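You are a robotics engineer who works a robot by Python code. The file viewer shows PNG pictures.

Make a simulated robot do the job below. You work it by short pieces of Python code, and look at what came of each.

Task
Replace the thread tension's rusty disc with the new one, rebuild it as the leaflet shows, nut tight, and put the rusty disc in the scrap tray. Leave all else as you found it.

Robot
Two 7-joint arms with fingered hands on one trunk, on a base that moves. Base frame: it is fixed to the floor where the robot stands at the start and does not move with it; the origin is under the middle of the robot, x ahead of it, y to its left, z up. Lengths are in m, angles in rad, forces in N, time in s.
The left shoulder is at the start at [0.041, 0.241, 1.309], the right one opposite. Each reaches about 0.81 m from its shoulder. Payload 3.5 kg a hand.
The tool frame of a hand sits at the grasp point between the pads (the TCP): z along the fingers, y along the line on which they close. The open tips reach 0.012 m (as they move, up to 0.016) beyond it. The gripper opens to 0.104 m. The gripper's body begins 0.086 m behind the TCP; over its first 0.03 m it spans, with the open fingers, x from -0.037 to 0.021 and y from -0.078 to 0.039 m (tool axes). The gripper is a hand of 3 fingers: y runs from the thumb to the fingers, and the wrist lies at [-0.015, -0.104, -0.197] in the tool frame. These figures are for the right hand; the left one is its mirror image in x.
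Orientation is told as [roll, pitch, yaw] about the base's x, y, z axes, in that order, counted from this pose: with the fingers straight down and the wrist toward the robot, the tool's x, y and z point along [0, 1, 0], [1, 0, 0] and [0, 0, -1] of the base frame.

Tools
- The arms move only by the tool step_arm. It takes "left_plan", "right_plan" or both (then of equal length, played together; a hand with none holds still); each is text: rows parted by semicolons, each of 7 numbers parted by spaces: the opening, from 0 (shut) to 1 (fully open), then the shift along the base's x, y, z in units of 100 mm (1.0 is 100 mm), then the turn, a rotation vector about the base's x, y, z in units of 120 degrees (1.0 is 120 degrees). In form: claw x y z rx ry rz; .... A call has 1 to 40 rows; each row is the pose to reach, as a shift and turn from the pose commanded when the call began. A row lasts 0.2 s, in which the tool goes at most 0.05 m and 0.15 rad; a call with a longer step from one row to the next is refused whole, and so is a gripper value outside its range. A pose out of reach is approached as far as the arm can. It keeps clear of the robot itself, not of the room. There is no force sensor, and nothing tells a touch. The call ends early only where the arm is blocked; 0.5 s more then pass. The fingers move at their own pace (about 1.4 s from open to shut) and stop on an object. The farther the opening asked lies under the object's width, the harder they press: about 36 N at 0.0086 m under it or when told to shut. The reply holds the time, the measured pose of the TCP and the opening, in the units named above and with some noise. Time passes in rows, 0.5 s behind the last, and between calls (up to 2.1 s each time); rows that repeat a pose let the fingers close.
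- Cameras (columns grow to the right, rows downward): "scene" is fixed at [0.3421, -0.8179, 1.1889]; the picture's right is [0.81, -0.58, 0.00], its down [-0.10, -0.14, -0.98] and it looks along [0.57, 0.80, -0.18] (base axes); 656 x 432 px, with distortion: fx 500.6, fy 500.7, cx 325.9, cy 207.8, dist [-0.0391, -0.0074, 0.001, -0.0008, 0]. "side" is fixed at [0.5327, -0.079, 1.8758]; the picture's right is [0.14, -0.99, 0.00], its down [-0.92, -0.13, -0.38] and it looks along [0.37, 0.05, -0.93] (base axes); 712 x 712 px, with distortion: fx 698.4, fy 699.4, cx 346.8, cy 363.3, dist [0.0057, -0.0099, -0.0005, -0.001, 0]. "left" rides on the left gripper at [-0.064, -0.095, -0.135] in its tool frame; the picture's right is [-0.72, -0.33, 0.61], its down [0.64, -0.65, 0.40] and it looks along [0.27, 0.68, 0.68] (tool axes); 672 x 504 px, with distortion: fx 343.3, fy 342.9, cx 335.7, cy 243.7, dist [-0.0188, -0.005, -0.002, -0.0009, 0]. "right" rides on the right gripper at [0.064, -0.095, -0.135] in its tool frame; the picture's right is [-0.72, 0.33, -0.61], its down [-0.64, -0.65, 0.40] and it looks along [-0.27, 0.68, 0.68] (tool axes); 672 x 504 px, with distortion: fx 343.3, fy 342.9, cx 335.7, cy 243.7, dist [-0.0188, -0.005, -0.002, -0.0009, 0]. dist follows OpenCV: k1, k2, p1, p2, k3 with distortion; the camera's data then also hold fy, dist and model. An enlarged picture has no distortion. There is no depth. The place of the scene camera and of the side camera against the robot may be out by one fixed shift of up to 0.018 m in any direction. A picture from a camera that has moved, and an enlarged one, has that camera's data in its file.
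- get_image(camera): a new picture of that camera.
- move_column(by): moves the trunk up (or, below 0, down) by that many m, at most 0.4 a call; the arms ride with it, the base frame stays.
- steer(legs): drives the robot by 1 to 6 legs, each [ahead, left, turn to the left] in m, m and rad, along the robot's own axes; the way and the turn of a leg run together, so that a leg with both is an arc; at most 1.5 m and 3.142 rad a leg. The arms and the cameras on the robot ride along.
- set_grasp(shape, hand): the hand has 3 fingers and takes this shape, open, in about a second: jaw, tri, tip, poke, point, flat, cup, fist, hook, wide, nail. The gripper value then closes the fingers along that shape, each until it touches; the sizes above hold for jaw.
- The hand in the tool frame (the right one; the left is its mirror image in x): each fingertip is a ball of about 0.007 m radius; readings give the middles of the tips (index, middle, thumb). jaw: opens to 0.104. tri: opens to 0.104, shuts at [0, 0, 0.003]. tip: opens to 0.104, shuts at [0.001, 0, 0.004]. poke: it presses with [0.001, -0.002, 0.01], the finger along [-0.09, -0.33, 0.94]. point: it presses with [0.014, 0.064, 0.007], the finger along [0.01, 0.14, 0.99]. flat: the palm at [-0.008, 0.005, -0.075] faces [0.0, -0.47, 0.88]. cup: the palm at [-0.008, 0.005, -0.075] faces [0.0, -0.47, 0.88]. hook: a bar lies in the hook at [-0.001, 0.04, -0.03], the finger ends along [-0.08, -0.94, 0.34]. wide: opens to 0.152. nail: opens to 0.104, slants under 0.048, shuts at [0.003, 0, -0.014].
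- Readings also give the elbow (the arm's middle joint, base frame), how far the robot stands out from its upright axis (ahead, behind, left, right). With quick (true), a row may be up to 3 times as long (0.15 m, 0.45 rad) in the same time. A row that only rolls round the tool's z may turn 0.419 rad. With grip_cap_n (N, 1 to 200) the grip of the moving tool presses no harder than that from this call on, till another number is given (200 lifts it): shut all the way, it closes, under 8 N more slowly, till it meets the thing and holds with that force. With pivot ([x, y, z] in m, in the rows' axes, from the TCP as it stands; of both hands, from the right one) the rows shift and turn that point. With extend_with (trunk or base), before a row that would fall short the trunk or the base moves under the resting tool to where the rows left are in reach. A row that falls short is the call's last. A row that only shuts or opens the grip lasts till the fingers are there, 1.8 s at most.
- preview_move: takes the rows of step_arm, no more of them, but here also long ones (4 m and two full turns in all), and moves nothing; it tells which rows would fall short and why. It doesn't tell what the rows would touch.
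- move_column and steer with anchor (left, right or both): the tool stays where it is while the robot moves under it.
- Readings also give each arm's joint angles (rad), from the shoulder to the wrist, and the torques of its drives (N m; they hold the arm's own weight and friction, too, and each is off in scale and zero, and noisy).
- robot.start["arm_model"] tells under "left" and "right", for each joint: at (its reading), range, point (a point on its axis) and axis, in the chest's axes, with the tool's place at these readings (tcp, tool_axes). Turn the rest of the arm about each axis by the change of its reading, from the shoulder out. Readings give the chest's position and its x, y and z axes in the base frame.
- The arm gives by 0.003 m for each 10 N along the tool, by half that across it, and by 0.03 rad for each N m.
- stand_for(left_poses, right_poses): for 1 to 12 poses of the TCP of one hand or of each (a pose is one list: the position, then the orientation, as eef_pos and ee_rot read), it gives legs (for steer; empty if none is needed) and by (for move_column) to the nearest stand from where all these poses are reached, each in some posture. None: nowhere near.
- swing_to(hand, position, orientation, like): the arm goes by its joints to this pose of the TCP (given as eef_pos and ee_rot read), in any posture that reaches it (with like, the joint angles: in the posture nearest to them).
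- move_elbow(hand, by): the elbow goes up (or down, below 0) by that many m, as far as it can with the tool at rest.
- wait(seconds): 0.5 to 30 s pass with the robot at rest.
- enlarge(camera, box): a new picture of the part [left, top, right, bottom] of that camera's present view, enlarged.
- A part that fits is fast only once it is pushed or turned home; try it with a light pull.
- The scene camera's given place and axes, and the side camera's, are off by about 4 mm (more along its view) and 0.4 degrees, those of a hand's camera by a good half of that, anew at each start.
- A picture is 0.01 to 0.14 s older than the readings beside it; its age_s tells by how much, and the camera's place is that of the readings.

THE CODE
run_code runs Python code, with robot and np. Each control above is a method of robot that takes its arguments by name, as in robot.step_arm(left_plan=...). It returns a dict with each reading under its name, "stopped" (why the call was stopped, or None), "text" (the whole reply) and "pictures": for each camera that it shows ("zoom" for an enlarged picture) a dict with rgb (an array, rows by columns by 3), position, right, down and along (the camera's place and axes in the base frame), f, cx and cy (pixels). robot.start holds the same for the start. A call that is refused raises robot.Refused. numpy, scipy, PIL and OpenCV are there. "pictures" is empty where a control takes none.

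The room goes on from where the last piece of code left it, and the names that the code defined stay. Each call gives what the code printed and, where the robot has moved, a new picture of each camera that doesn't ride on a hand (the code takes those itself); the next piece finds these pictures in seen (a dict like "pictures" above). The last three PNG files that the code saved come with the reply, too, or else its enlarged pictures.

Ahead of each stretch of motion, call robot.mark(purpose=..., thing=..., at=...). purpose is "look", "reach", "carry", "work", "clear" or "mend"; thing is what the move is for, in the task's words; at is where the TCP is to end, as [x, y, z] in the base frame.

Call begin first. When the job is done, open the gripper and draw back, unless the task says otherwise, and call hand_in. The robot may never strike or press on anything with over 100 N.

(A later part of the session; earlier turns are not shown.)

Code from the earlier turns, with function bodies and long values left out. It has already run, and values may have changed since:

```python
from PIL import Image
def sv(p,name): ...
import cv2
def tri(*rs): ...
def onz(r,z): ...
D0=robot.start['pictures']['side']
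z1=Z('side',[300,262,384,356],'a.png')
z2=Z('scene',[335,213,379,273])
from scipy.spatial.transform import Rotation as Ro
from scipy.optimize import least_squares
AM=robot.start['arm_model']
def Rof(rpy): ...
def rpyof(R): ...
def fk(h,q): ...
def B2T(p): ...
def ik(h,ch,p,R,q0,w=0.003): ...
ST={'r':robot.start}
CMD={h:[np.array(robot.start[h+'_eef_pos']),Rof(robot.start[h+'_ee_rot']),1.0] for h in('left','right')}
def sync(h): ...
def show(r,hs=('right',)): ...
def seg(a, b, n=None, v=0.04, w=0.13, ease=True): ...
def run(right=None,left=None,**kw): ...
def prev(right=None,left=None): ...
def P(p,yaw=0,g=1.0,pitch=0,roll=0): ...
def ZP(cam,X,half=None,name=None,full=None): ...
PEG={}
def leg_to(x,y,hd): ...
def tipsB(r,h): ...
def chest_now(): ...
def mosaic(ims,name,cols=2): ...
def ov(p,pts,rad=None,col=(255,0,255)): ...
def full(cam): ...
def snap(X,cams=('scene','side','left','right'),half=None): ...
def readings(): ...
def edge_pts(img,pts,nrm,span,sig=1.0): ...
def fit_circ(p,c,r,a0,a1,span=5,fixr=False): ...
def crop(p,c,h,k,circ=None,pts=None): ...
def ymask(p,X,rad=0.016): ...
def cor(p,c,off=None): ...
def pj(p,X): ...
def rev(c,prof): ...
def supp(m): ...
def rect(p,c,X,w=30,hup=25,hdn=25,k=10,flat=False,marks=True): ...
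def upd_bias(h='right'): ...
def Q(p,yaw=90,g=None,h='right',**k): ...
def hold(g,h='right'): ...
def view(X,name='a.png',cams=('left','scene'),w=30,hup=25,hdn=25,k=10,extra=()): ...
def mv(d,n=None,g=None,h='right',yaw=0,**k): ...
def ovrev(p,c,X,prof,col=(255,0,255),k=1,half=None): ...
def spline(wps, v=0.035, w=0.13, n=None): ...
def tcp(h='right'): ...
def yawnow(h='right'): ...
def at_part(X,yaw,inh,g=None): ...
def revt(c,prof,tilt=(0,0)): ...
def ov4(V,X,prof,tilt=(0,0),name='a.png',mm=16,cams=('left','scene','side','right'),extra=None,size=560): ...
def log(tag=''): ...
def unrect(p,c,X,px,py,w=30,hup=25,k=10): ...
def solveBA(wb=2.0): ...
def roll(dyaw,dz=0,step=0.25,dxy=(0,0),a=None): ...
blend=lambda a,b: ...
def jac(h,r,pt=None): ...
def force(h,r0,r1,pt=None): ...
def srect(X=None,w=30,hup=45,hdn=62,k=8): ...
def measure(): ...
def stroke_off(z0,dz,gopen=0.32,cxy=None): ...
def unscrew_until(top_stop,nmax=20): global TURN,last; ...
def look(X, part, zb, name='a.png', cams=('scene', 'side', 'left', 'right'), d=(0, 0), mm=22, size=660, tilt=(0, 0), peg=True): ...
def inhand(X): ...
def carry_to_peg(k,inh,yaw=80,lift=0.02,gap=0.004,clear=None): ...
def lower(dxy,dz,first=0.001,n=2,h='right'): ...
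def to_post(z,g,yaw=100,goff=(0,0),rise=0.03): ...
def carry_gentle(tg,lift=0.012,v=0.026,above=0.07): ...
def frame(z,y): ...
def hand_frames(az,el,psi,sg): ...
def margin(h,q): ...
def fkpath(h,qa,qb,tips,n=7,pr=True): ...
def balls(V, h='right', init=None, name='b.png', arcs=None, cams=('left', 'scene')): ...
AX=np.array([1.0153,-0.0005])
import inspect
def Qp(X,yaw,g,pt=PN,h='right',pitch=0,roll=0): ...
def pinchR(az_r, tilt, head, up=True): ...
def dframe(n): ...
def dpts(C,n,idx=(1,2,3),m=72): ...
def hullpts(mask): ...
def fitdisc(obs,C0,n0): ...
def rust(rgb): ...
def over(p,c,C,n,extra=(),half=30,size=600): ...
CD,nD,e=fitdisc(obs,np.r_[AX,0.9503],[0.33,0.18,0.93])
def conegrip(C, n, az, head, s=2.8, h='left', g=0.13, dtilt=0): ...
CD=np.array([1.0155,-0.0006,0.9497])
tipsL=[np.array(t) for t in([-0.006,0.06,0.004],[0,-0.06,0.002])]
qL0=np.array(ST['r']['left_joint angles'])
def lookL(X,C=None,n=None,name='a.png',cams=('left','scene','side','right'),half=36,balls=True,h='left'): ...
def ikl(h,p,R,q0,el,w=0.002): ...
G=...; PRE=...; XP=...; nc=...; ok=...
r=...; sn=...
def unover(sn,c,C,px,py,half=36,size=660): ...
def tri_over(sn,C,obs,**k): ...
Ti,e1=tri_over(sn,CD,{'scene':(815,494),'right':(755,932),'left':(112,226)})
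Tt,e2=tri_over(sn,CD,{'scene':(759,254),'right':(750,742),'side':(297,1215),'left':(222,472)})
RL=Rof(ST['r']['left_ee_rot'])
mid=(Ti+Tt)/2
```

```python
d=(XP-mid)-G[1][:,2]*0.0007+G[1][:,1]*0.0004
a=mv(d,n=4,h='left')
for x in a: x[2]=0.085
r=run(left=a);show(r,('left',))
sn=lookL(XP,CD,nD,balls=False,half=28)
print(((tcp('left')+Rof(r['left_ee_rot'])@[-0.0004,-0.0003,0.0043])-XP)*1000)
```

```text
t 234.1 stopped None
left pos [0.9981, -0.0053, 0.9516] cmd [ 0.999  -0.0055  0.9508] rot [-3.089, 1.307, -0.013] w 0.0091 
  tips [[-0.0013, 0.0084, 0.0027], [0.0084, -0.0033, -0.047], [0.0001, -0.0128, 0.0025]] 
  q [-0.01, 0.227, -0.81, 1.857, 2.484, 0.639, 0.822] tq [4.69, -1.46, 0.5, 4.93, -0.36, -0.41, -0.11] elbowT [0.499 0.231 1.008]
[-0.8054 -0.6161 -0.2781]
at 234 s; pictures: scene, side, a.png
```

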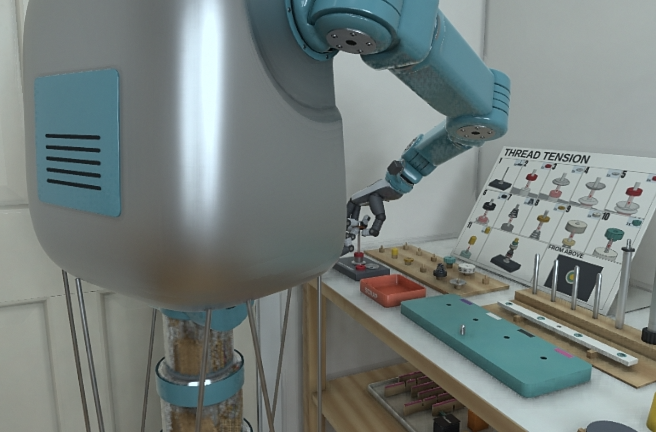

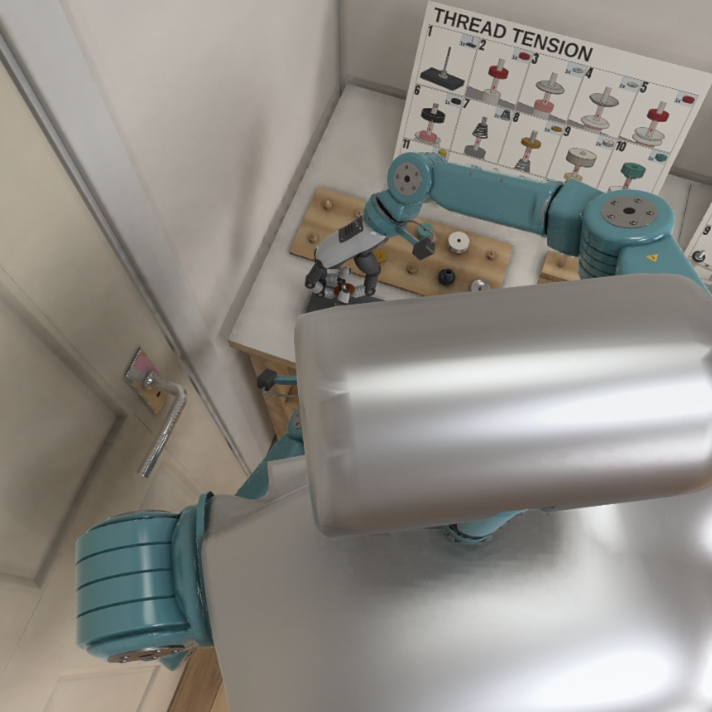

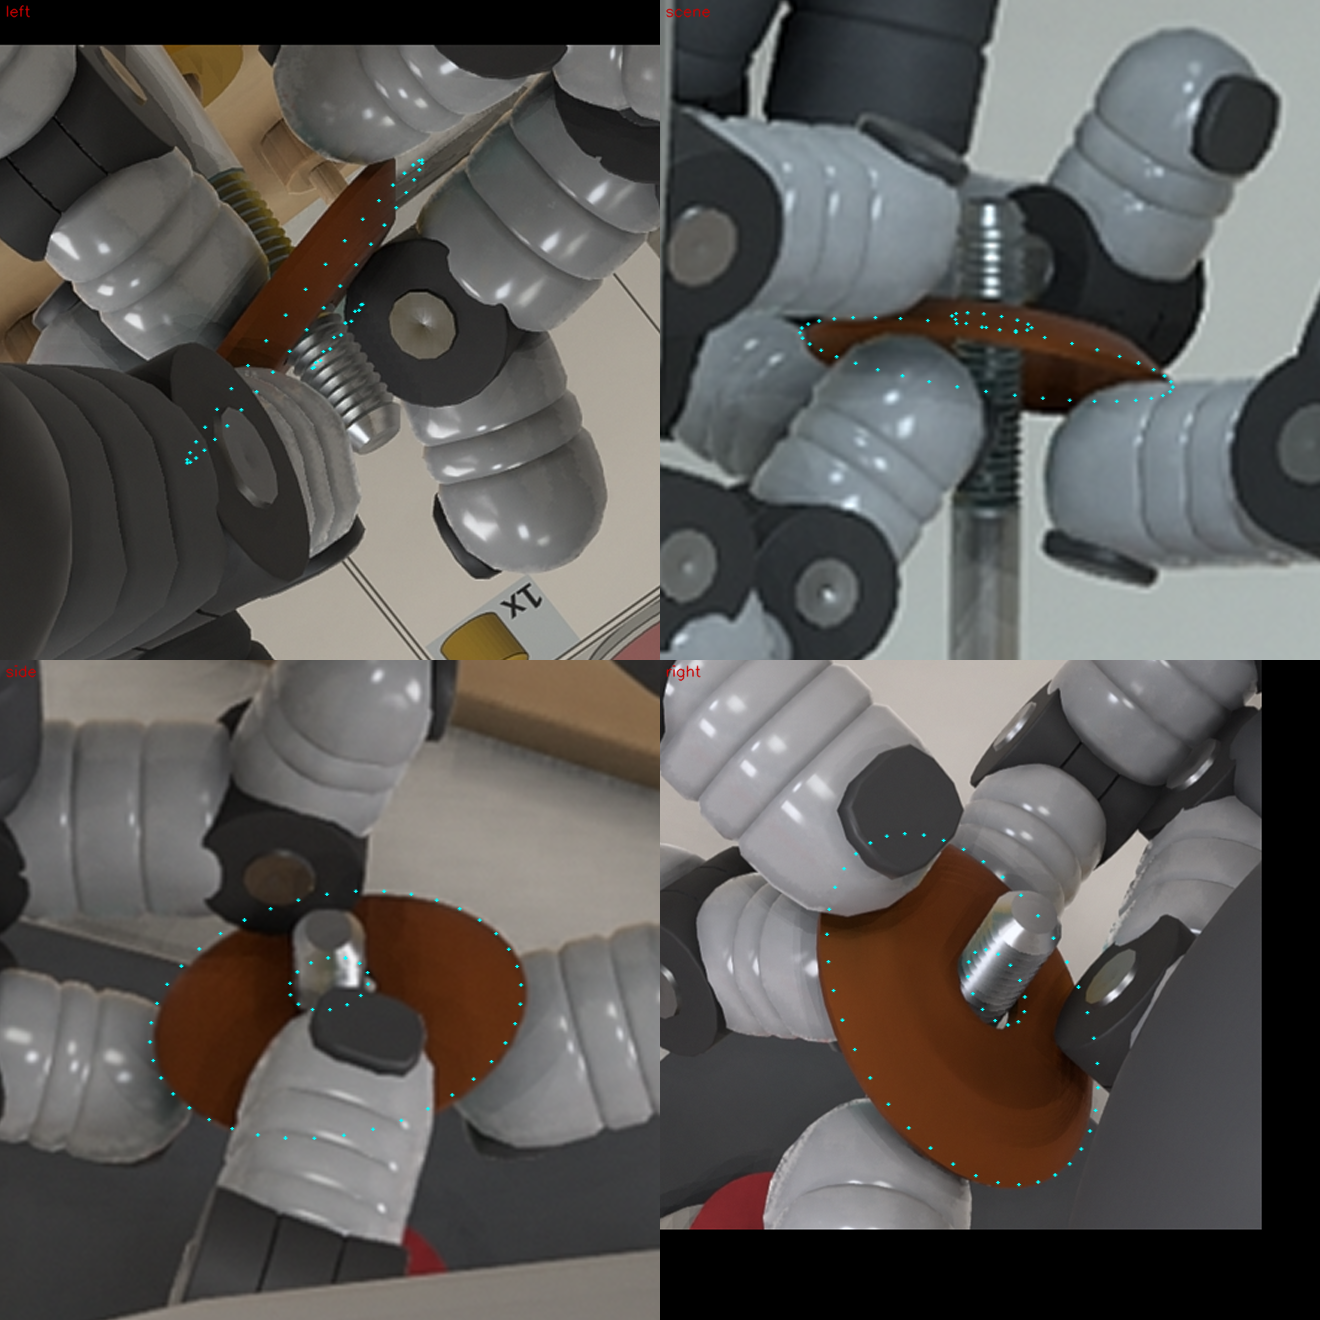

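```python
Ti,e1=tri_over(sn,CD,{'scene':(906,413),'left':(183,262)},half=28)
Tt,e2=tri_over(sn,CD,{'scene':(878,234),'right':(838,822),'side':(337,1085)},half=28)
def indisc(X,C,n):
    v=X-C;w=v@n;return np.linalg.norm(v-w*n)*1000,w*1000
for T,e in((Ti,e1),(Tt,e2)): print(T.round(4),e,'tool',(RL.T@(T-tcp('left'))*1000).round(1),'disc r,w',np.round(indisc(T,CD,nD),1),'from post',np.linalg.norm(T[:2]-AX))
mosaic([over(sn[c],c,CD,nD,[(Ti,.0065),(Tt,.0073)],28,660) for c in('left','scene','side','right')],'a.png',2)
```

```text
[ 1.0037 -0.0031  0.943 ] [1.5 1.5] tool [-2.4  9.7  3.1] disc r,w [  8.7 -10.7] from post 0.011861720474671607
[ 0.9994 -0.0043  0.9612] [0.8 1.4 1.4] tool [-1.2 -8.9  3.7] disc r,w [19.7  4.3] from post 0.016348353890000167
at 234 s; pictures: a.png
```

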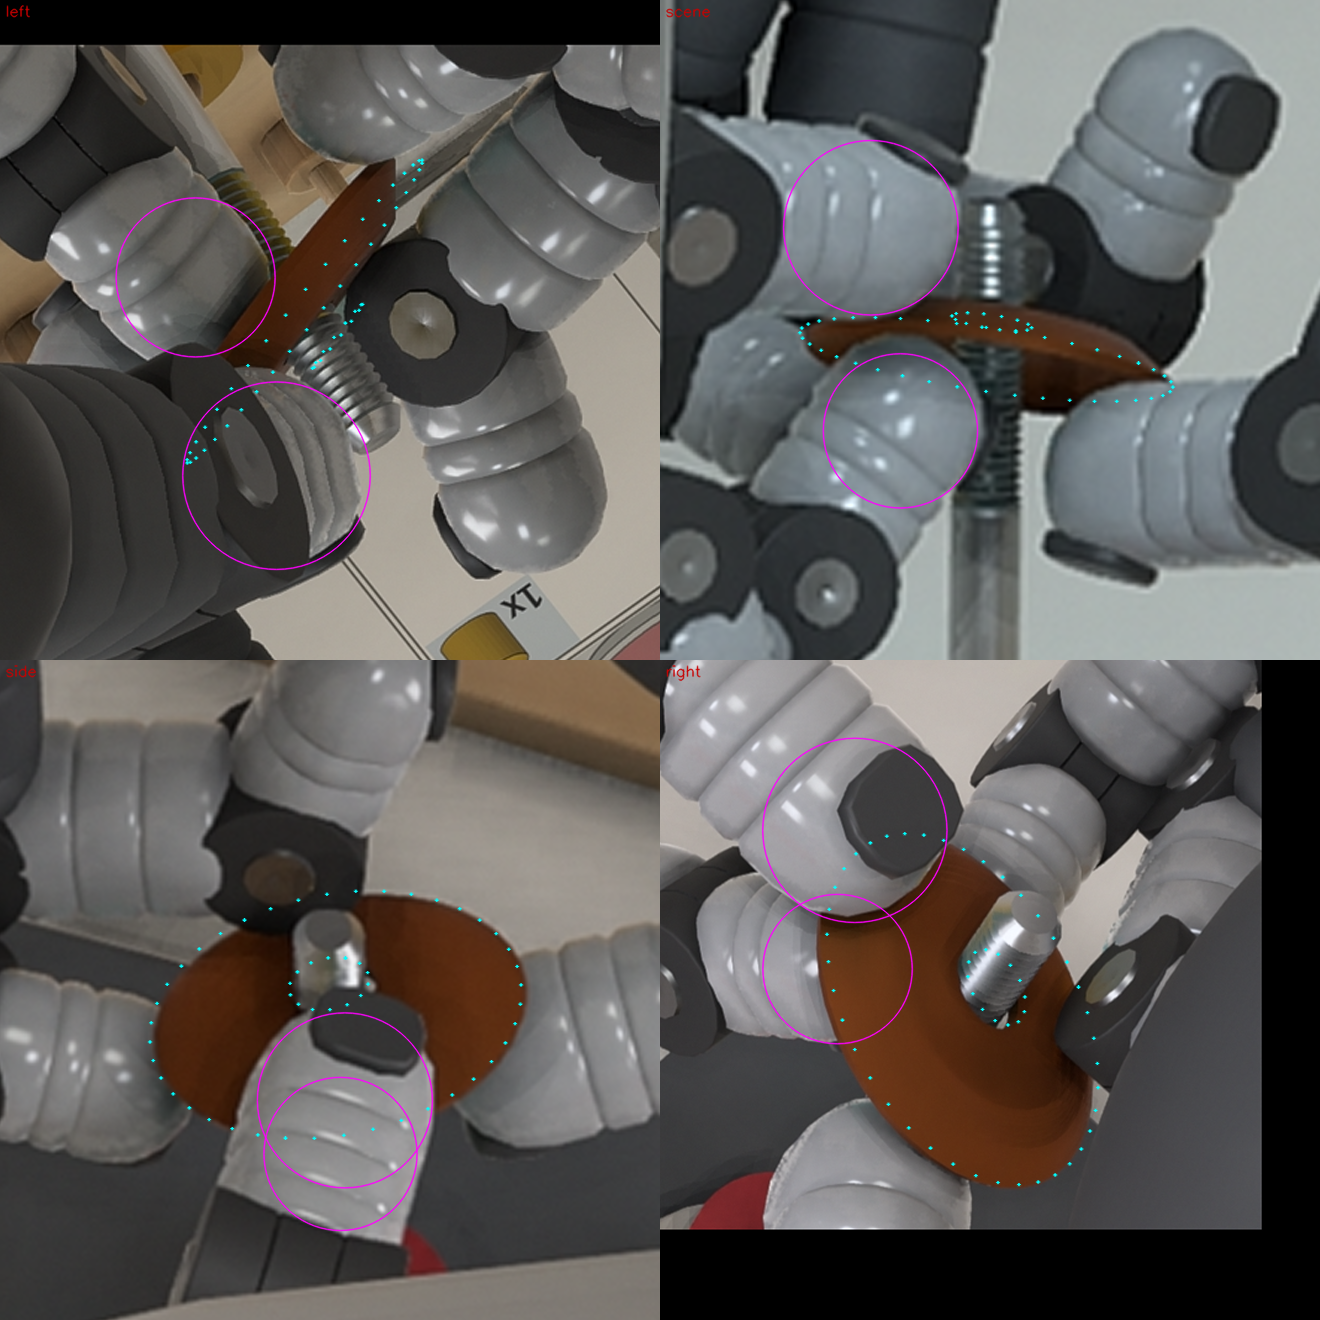

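```python
g=robot.get_image(camera='scene');print({k:g[k] for k in g if k.startswith('left_') and k in('left_width','left_fingertips','left_eef_pos')})
a=mv(G[1][:,2]*0.0014,n=1,h='left')
a+=[a[0],[a[0][0],a[0][1],0.0]]
r=run(left=a,grip_cap_n=5);show(r,('left',))
sn=lookL(XP,CD,nD,balls=False,half=28)
```

```text
{}
t 235.4 stopped None
left pos [0.998, -0.0052, 0.9505] cmd [ 1.0003 -0.0056  0.9512] rot [-3.09, 1.308, -0.012] w 0.0001 
  tips [[-0.0012, 0.005, 0.0044], [0.0091, -0.0032, -0.0499], [0.0001, -0.0069, 0.0024]] 
  q [-0.009, 0.227, -0.81, 1.855, 2.487, 0.641, 0.82] tq [6.07, -2.54, 1.03, 5.24, -0.71, -0.68, -0.12] elbowT [0.499 0.231 1.008]
at 235 s; pictures: scene, side, a.png
```

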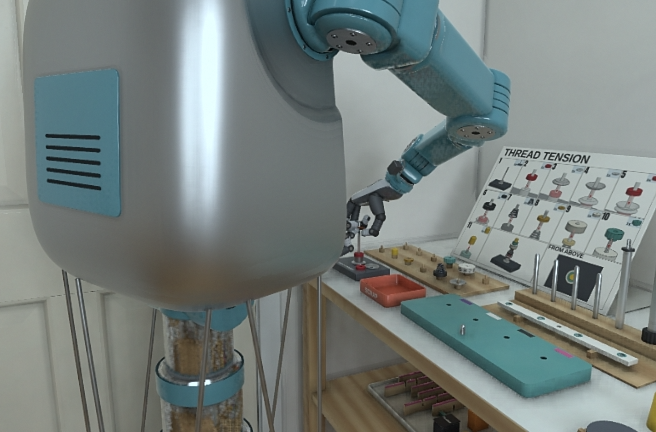

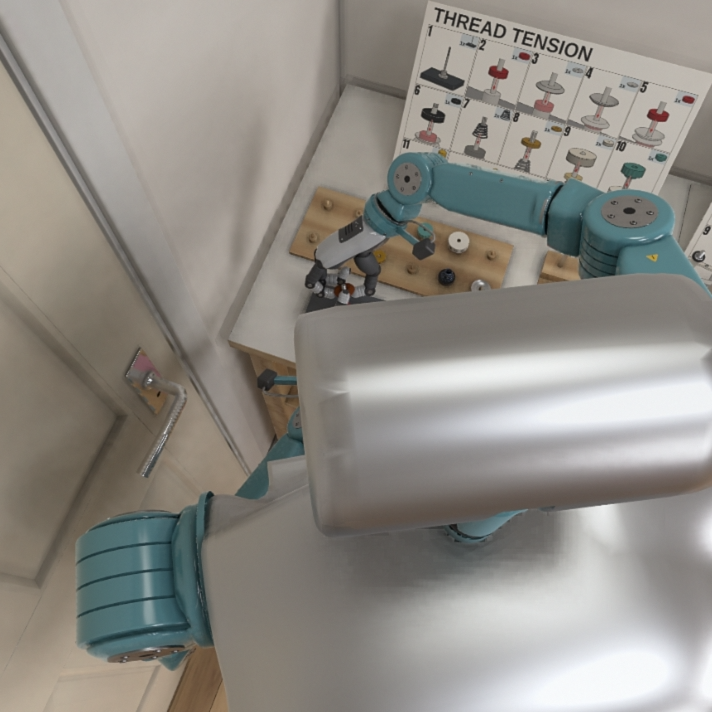

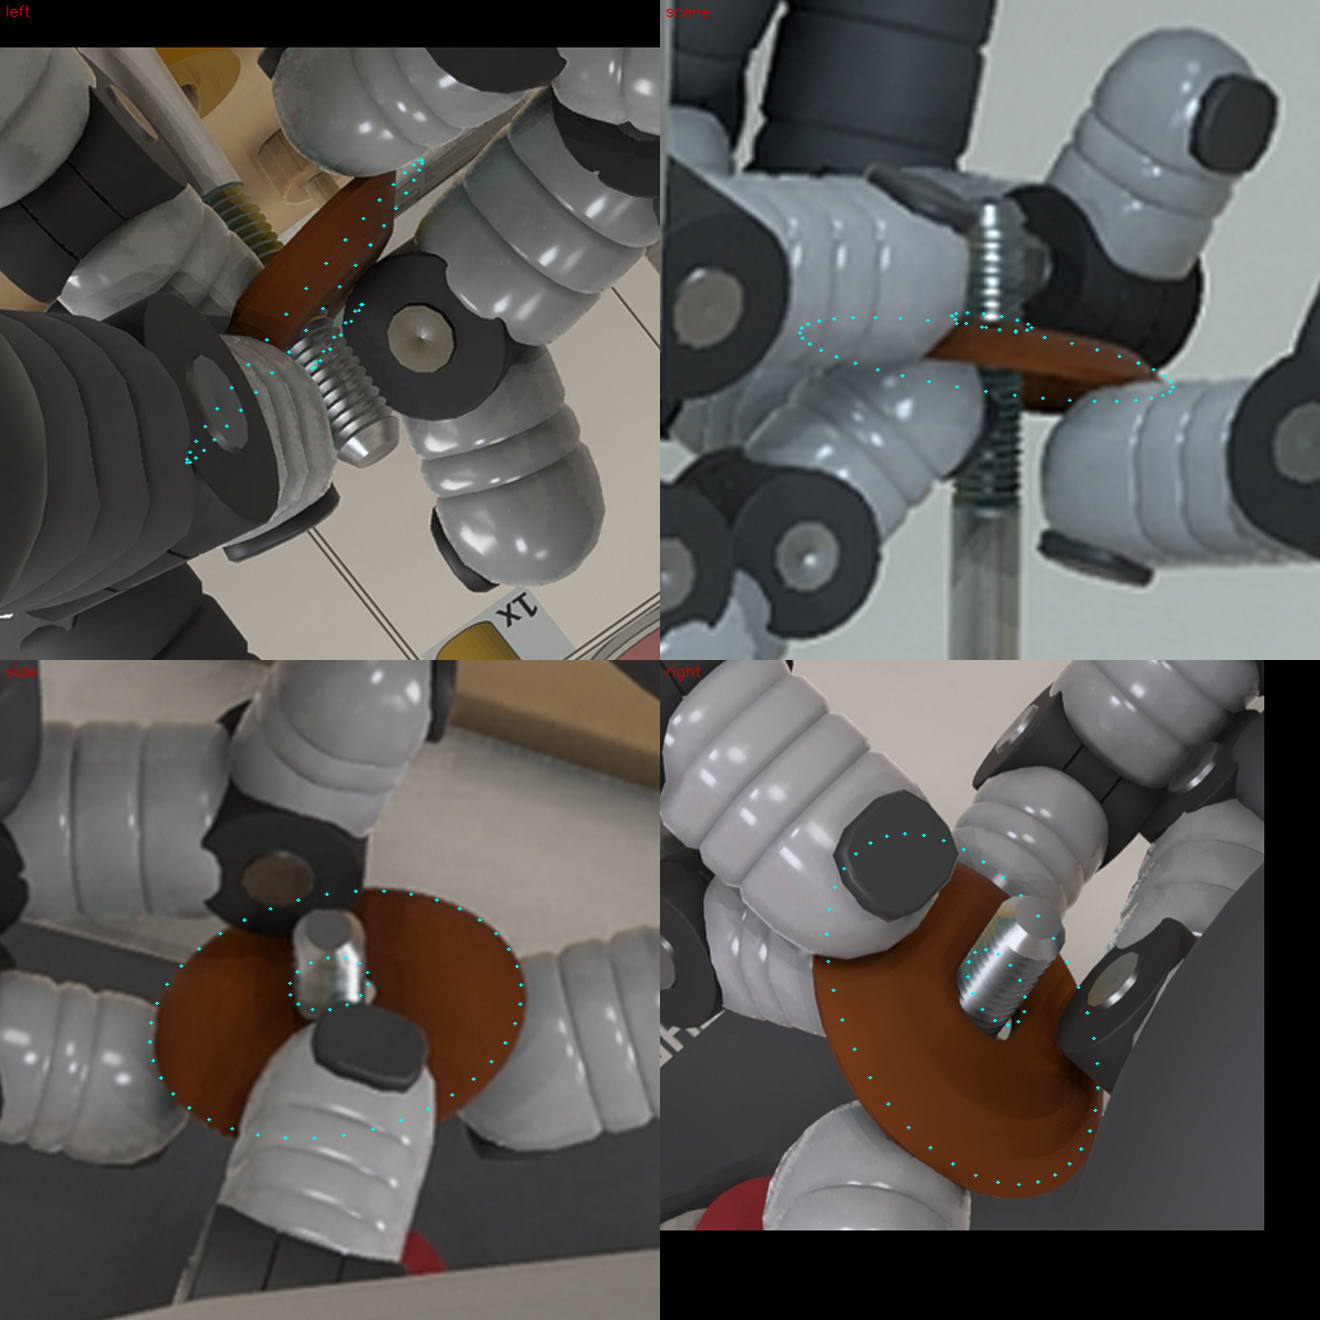

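```python
def topmap(p,c,z,x0=0.86,x1=1.30,y0=-0.46,y1=0.12,k=2200,dist=None):
    q=cor(p,c);xs=np.arange(x1,x0,-1/k);ys=np.arange(y1,y0,-1/k);gy,gx=np.meshgrid(ys,xs)
    uv=pj(q,np.c_[gx.ravel(),gy.ravel(),np.full(gx.size,z)]).reshape(*gx.shape,2).astype(np.float32)
    im=cv2.remap(p['rgb'],uv[...,0],uv[...,1],cv2.INTER_CUBIC)
    for x in np.arange(np.ceil(x0*20)/20,x1,0.05):
        v=int((x1-x)*k);im[v,::4]=(255,0,255);cv2.putText(im,'%.2f'%x,(2,v-2),0,0.45,(0,0,255),1,cv2.LINE_AA)
    for y in np.arange(np.ceil(y0*20)/20,y1,0.05):
        u=int((y1-y)*k);im[::4,u]=(255,0,255);cv2.putText(im,'%.2f'%y,(u+2,14),0,0.45,(0,0,255),1,cv2.LINE_AA)
    return im
sv(topmap(D0,'side',0.872),'a.png')
z1=ZP('scene',np.array([1.0,-0.17,0.87]),half=70);z2=ZP('scene',PEG['n6'],half=54)
mosaic([z1['rgb'],z2['rgb']],'b.png',2)
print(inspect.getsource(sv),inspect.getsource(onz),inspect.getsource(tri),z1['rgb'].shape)
```

```text
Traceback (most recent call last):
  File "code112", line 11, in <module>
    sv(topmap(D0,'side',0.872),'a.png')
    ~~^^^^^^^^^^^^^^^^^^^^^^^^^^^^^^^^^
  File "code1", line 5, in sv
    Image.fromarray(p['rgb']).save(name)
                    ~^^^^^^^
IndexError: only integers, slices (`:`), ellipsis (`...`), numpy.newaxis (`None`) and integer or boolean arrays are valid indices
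at 235 s; pictures: none, as the robot has not moved
```

```python
Image.fromarray(topmap(D0,'side',0.872)).save('a.png')
z1=ZP('scene',np.array([1.0,-0.17,0.87]),half=70);z2=ZP('scene',PEG['n6'],half=54)
mosaic([z1['rgb'],z2['rgb']],'b.png',2)
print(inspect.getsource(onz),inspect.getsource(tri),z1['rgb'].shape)
```

```text
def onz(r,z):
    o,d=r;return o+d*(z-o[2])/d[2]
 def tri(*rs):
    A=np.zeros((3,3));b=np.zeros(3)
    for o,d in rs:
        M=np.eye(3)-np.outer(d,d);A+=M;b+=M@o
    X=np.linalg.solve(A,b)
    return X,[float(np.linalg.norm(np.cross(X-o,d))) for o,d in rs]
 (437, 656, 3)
at 235 s; pictures: a.png, b.png
```

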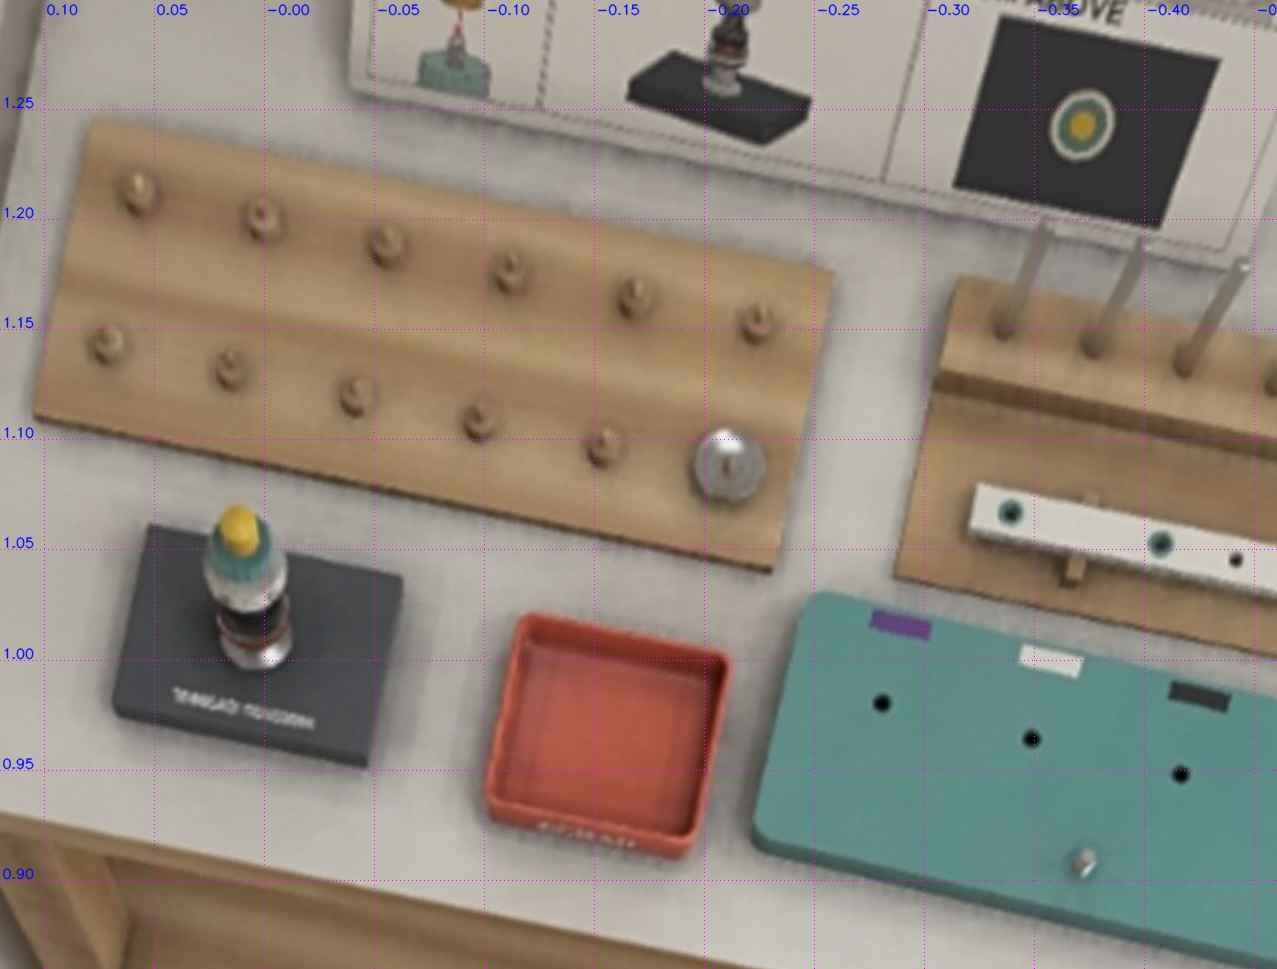

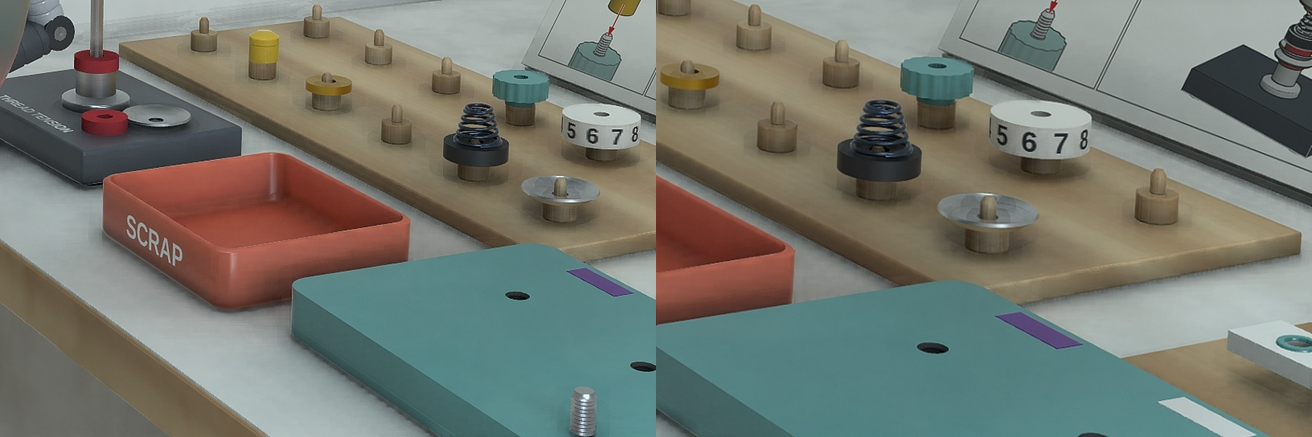

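```python
def tilted(az,t): # unit normal of a plane whose side at azimuth az is raised by t degrees
    return np.array([-np.sin(np.radians(t))*np.cos(np.radians(az)),-np.sin(np.radians(t))*np.sin(np.radians(az)),np.cos(np.radians(t))])
qR0=np.array(ST['r']['right_joint angles']);ch=chest_now()
for head in(45,60,75,90):
    Gp,Xp,_=conegrip(np.r_[PEG['n6'][:2],0.868],-tilted(head+180,17),head+180,head,h='right')
    Gq,Xq,_=conegrip(np.r_[AX,0.958],tilted(head+180,19),head+180,head,h='right')
    print('head',head,'pick z',Gp[1][:,2].round(2),'y',Gp[1][:,1].round(2))
    for q0 in([0.5,0.6,-0.8,1.5,0,0,0],[0.5,0.6,-0.8,1.5,1.5,-0.8,-1.5],[0.5,0.6,-0.8,1.5,-1.5,0.8,1.5]):
        q,e,pts=ik('right',ch,Gp[0],Gp[1],np.array(q0));print('  pick',q.round(2),round(e,4),pts[1:].round(3).tolist())
        for d in(-2.8,2.8):
            q1=q.copy();q1[6]+=d
            q2,e,pts=ik('right',ch,Gq[0],Gq[1],q1)
            if e<1e-3: print('     place',q2.round(2),round(e,4),pts[1:].round(3).tolist())
print(qR0)
```

```text
head 45 pick z [ 0.44  0.44 -0.78] y [0.55 0.55 0.63]
  pick [-0.09  0.69 -0.44  1.72  0.29  0.05  0.27] 0.0 [[0.844, -0.391, 1.067], [1.003, -0.186, 0.964]]
     place [-0.1   0.07 -0.64  1.86 -0.36 -0.52 -2.8 ] 0.0001 [[0.74, -0.243, 1.007], [0.852, 0.014, 1.009]]
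     place [-0.23 -0.14 -0.44  1.85 -0.07 -0.47  2.95] 0.0001 [[0.684, -0.21, 1.016], [0.852, 0.014, 1.009]]
  pick [-0.17  0.51 -0.22  1.72  1.73 -0.2  -1.33] 0.0001 [[0.804, -0.367, 1.043], [1.003, -0.186, 0.964]]
     place [-0.15  0.01 -0.58  1.86 -0.28 -0.5  -2.95] 0.0002 [[0.722, -0.234, 1.008], [0.852, 0.013, 1.009]]
     place [-0.31 -0.35 -0.27  1.85  0.25 -0.49  2.41] 0.0004 [[0.641, -0.168, 1.037], [0.852, 0.013, 1.009]]
  pick [-0.15  0.57 -0.28  1.72 -1.29  0.14  1.73] 0.0001 [[0.816, -0.375, 1.05], [1.003, -0.186, 0.964]]
     place [ 0.2   0.34 -1.04  1.85 -0.61 -0.73 -2.14] 0.0002 [[0.847, -0.266, 1.02], [0.852, 0.014, 1.009]]
     place [-0.23 -0.14 -0.44  1.85 -0.07 -0.47  2.95] 0.0001 [[0.683, -0.21, 1.016], [0.852, 0.014, 1.009]]
head 60 pick z [ 0.31  0.55 -0.78] y [0.39 0.67 0.63]
  pick [ 0.27  0.95 -0.92  1.56  0.31  0.33  0.48] 0.0 [[0.927, -0.399, 1.122], [1.056, -0.207, 0.964]]
     place [ 0.23  0.46 -0.96  1.86 -0.15 -0.46 -2.54] 0.0001 [[0.874, -0.294, 1.035], [0.905, -0.017, 1.009]]
     place [-0.01  0.23 -0.6   1.86  0.32 -0.49  2.95] 0.0001 [[0.789, -0.272, 1.01], [0.905, -0.017, 1.009]]
  pick [-0.06  0.52 -0.15  1.56  1.93 -0.59 -1.56] 0.0001 [[0.833, -0.356, 1.044], [1.057, -0.207, 0.964]]
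     place [ 0.09  0.35 -0.77  1.86  0.1  -0.45 -2.95] 0.0001 [[0.831, -0.287, 1.02], [0.905, -0.017, 1.01]]
     place [-0.22 -0.32 -0.11  1.86  0.65 -0.81  2.02] 0.0002 [[0.67, -0.167, 1.026], [0.905, -0.017, 1.009]]
  pick [-0.04  0.57 -0.21  1.56 -1.12  0.54  1.54] 0.0001 [[0.842, -0.365, 1.05], [1.057, -0.207, 0.964]]
     place [-0.19 -0.17 -0.24  1.86 -2.52  0.71 -0.93] 0.0002 [[0.694, -0.201, 1.014], [0.905, -0.017, 1.009]]
     place [-0.02  0.23 -0.6   1.86  0.32 -0.49  2.95] 0.0001 [[0.789, -0.272, 1.01], [0.905, -0.017, 1.009]]
head 75 pick z [ 0.16  0.61 -0.78] y [0.2  0.75 0.63]
  pick [ 0.57  0.95 -1.21  1.33  0.04  0.64  0.8 ] 0.0001 [[0.967, -0.374, 1.141], [1.114, -0.214, 0.964]]
     place [ 0.66  0.67 -1.38  1.78 -0.13 -0.2  -2.23] 0.0001 [[0.972, -0.297, 1.101], [0.965, -0.033, 1.009]]
     place [ 0.37  0.58 -0.99  1.78  0.75 -0.29  2.95] 0.0001 [[0.917, -0.304, 1.06], [0.965, -0.033, 1.009]]
  pick [ 0.14  0.58 -0.23  1.33  2.06 -0.91 -1.7 ] 0.0001 [[0.883, -0.343, 1.056], [1.114, -0.214, 0.964]]
     place [ 0.49  0.63 -1.16  1.78  0.47 -0.23 -2.95] 0.0001 [[0.942, -0.304, 1.077], [0.965, -0.033, 1.01]]
     place [-0.03  0.04 -0.26  1.78  0.95 -0.87  2.1 ] 0.0002 [[0.766, -0.23, 1.005], [0.965, -0.033, 1.009]]
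  pick [ 0.15  0.63 -0.3   1.33 -1.01  0.86  1.41] 0.0001 [[0.89, -0.35, 1.063], [1.114, -0.214, 0.964]]
     place [ 0.02  0.18 -0.4   1.78 -2.16  0.74 -0.92] 0.0002 [[0.797, -0.257, 1.009], [0.965, -0.033, 1.009]]
     place [ 0.37  0.57 -0.99  1.78  0.75 -0.29  2.95] 0.0002 [[0.916, -0.304, 1.06], [0.964, -0.033, 1.009]]
head 90 pick z [ 0.    0.63 -0.78] y [0.   0.78 0.63]
  pick [ 0.74  0.83 -1.3   1.02 -0.19  1.    0.96] 0.0002 [[0.991, -0.331, 1.139], [1.171, -0.206, 0.964]]
     place [ 0.9   0.68 -1.6   1.61 -0.38  0.17 -1.88] 0.0001 [[1.009, -0.28, 1.141], [1.026, -0.033, 1.009]]
  pick [ 0.39  0.58 -0.36  1.02  2.1  -1.23 -1.83] 0.0001 [[0.934, -0.309, 1.073], [1.171, -0.206, 0.964]]
     place [ 1.14  0.65 -1.93  1.61  0.85  0.22 -2.95] 0.0004 [[1.033, -0.257, 1.178], [1.026, -0.033, 1.01]]
     place [ 0.24  0.34 -0.51  1.61  1.39 -0.85  1.98] 0.0002 [[0.87, -0.264, 1.028], [1.026, -0.033, 1.009]]
  pick [ 0.4   0.61 -0.43  1.02 -0.98  1.2   1.29] 0.0001 [[0.938, -0.313, 1.078], [1.171, -0.206, 0.965]]
     place [ 0.29  0.41 -0.63  1.61 -1.67  0.74 -1.14] 0.0002 [[0.89, -0.276, 1.038], [1.026, -0.033, 1.009]]
[ 1.274  0.22  -1.667  1.019  2.1   -0.949 -0.808]
at 235 s; pictures: none, as the robot has not moved
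```

```python
robot.mark(purpose="clear",thing="rusty disc",at=[1.06,-0.02,0.99])
c=CMD['right'];bk=np.array([np.cos(np.radians(10)),np.sin(np.radians(10)),0])
a=[[c[0]+bk*0.0015,c[1],0.48],[c[0]+bk*0.005,c[1],0.48]]
a+=spline([a[-1],[c[0]+bk*0.04+[0,0,0.008],c[1],0.48],[c[0]+bk*0.05+[0,-0.03,0.07],Rof(np.radians([10,0,95])),0.48]],v=0.03)
print(prev(right=a)[:200])
r=run(right=a);log('away')
sn=lookL(XP,None,None,balls=False,half=28,cams=('left','scene','side'))
obs=[(cor(sn[c],c),hullpts(rust(sn[c]['rgb']))) for c in('scene','side')]
C2,n2,e=fitdisc(obs,CD,nD);print(C2,n2,e,'tilt',np.degrees(np.arccos(n2[2])),'high az',np.degrees(np.arctan2(-n2[1],-n2[0]))%360)
mosaic([over(sn[c],c,C2,n2,[],28,660) for c in('left','scene','side')],'a.png',2)
```

```text
every row is in reach
right fingertips at the last pose, as now bent (base frame): [[1.058, -0.006, 1.01], [1.078, -0.026, 1.041], [1.062, -0.041, 1.012]]
away t=237.8 pos [1.061, -0.025, 0.9966] yaw 94.9 meas-cmd [-0.4 -2.8 -1.3] rot [ 1.  3. -2.] w 49.5 tips [[1.1, 32.9, -13.6], [-8.7, -2.7, -47.1], [2.1, -33.1, -12.8]] tq [14.62, 1.21, 5.59, 0.44, 0.52, 0.42, -0.05]
[ 1.0158 -0.0006  0.9493] [ 0.3619 -0.0362  0.9315] 0.07357488029525795 tilt 21.327109282561853 high az 174.2912909902683
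at 238 s; pictures: scene, side, a.png
```

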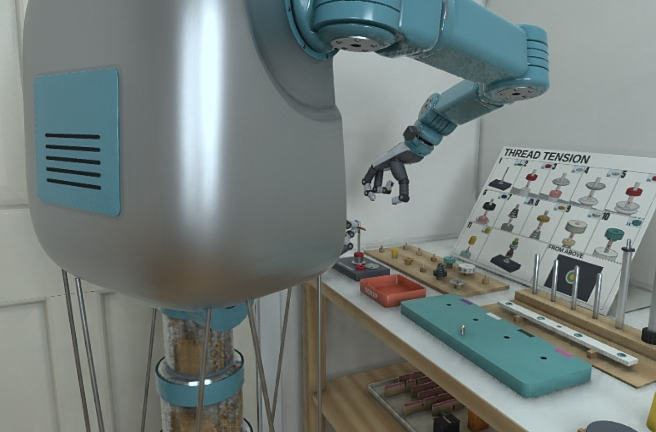

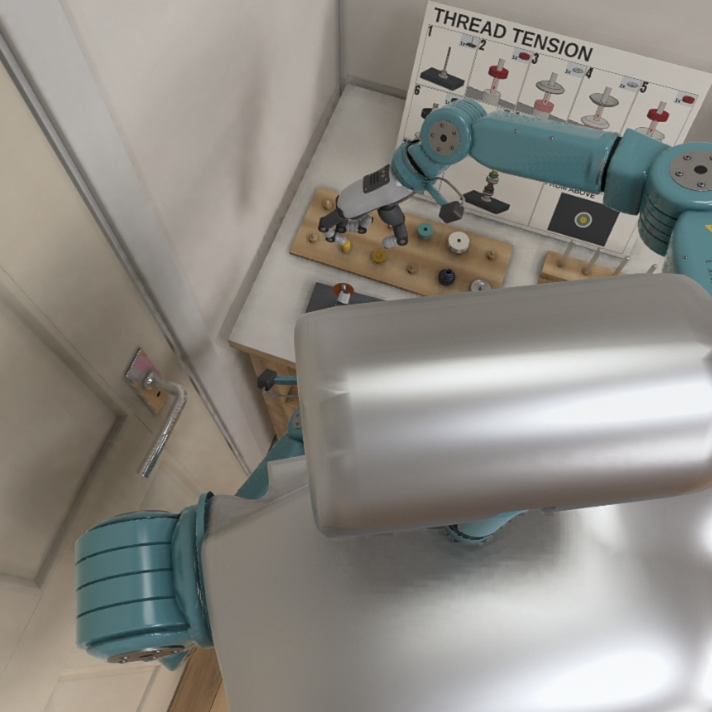

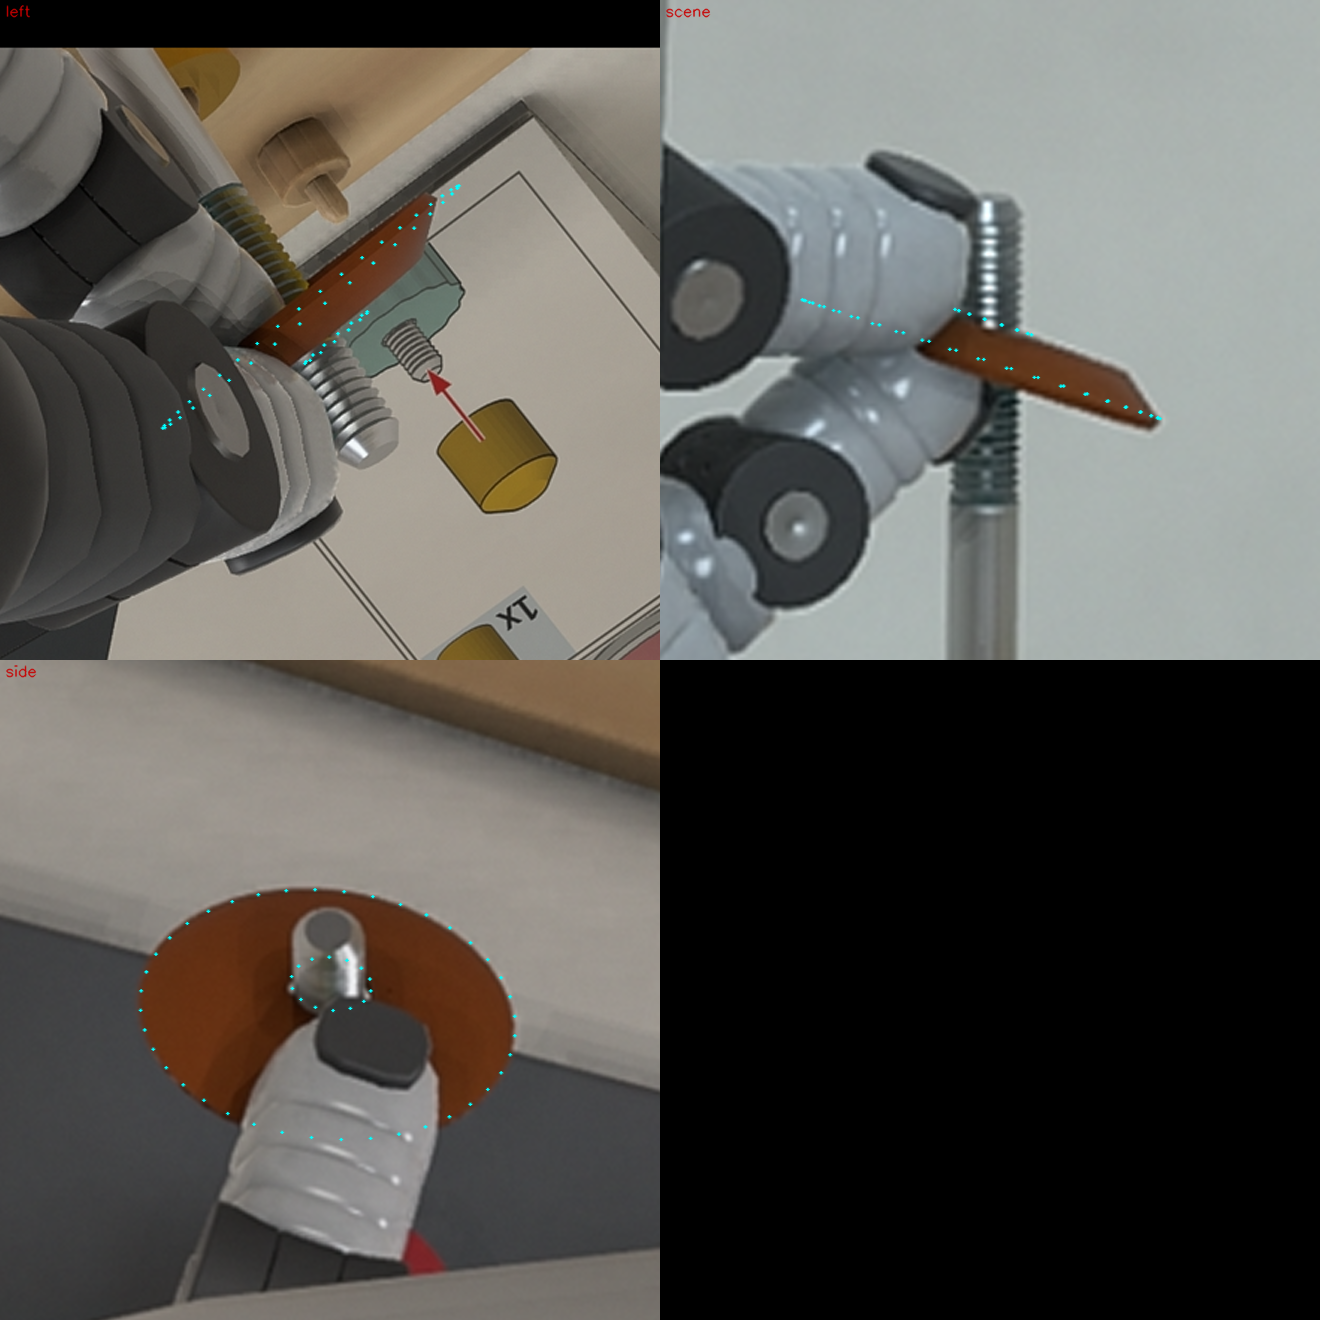

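```python
robot.mark(purpose="carry",thing="rusty disc",at=[0.96,-0.153,0.875])
c=CMD['left'];ax=c[1][:,0].copy()
def about(pose,ctr,rv,d=(0,0,0),g=None):
    Rr=Ro.from_rotvec(rv).as_matrix();return [ctr+Rr@(pose[0]-ctr)+np.array(d),Rr@pose[1],pose[2] if g is None else g]
rv=np.array([0,-1.,0])*np.radians(4)
print('tilt after',np.degrees(np.arccos((Ro.from_rotvec(rv).as_matrix()@n2)[2])))
b=about(c,C2,rv,(-0.0012,0,0.005))
a=seg(c,b,n=2,ease=False);a+=seg(b,[b[0]+[0,0,0.014],b[1],0.0],n=3,ease=False)
r=run(left=a);show(r,('left',))
sn=lookL(XP+[0.01,0,0.015],None,None,balls=False,half=32,cams=('left','scene'))
b0=view([*AX,0.875],name='b.png',cams=('scene',),w=45,hup=20,hdn=30,k=7)
```

```text
tilt after 17.351298675304523
t 239.3 stopped None
left pos [0.9981, -0.0055, 0.9692] cmd [ 0.999  -0.0056  0.9691] rot [-3.081, 1.245, -0.006] w 0.0001 
  tips [[-0.0008, 0.0059, 0.0048], [0.0097, -0.003, -0.0549], [-0.0015, -0.005, 0.0029]] 
  q [0.002, 0.246, -0.834, 1.88, 2.402, 0.63, 0.901] tq [3.96, -2.09, 0.12, 4.48, -0.52, -0.57, -0.04] elbowT [0.499 0.237 1.007]
at 239 s; pictures: scene, side, a.png, b.png
```

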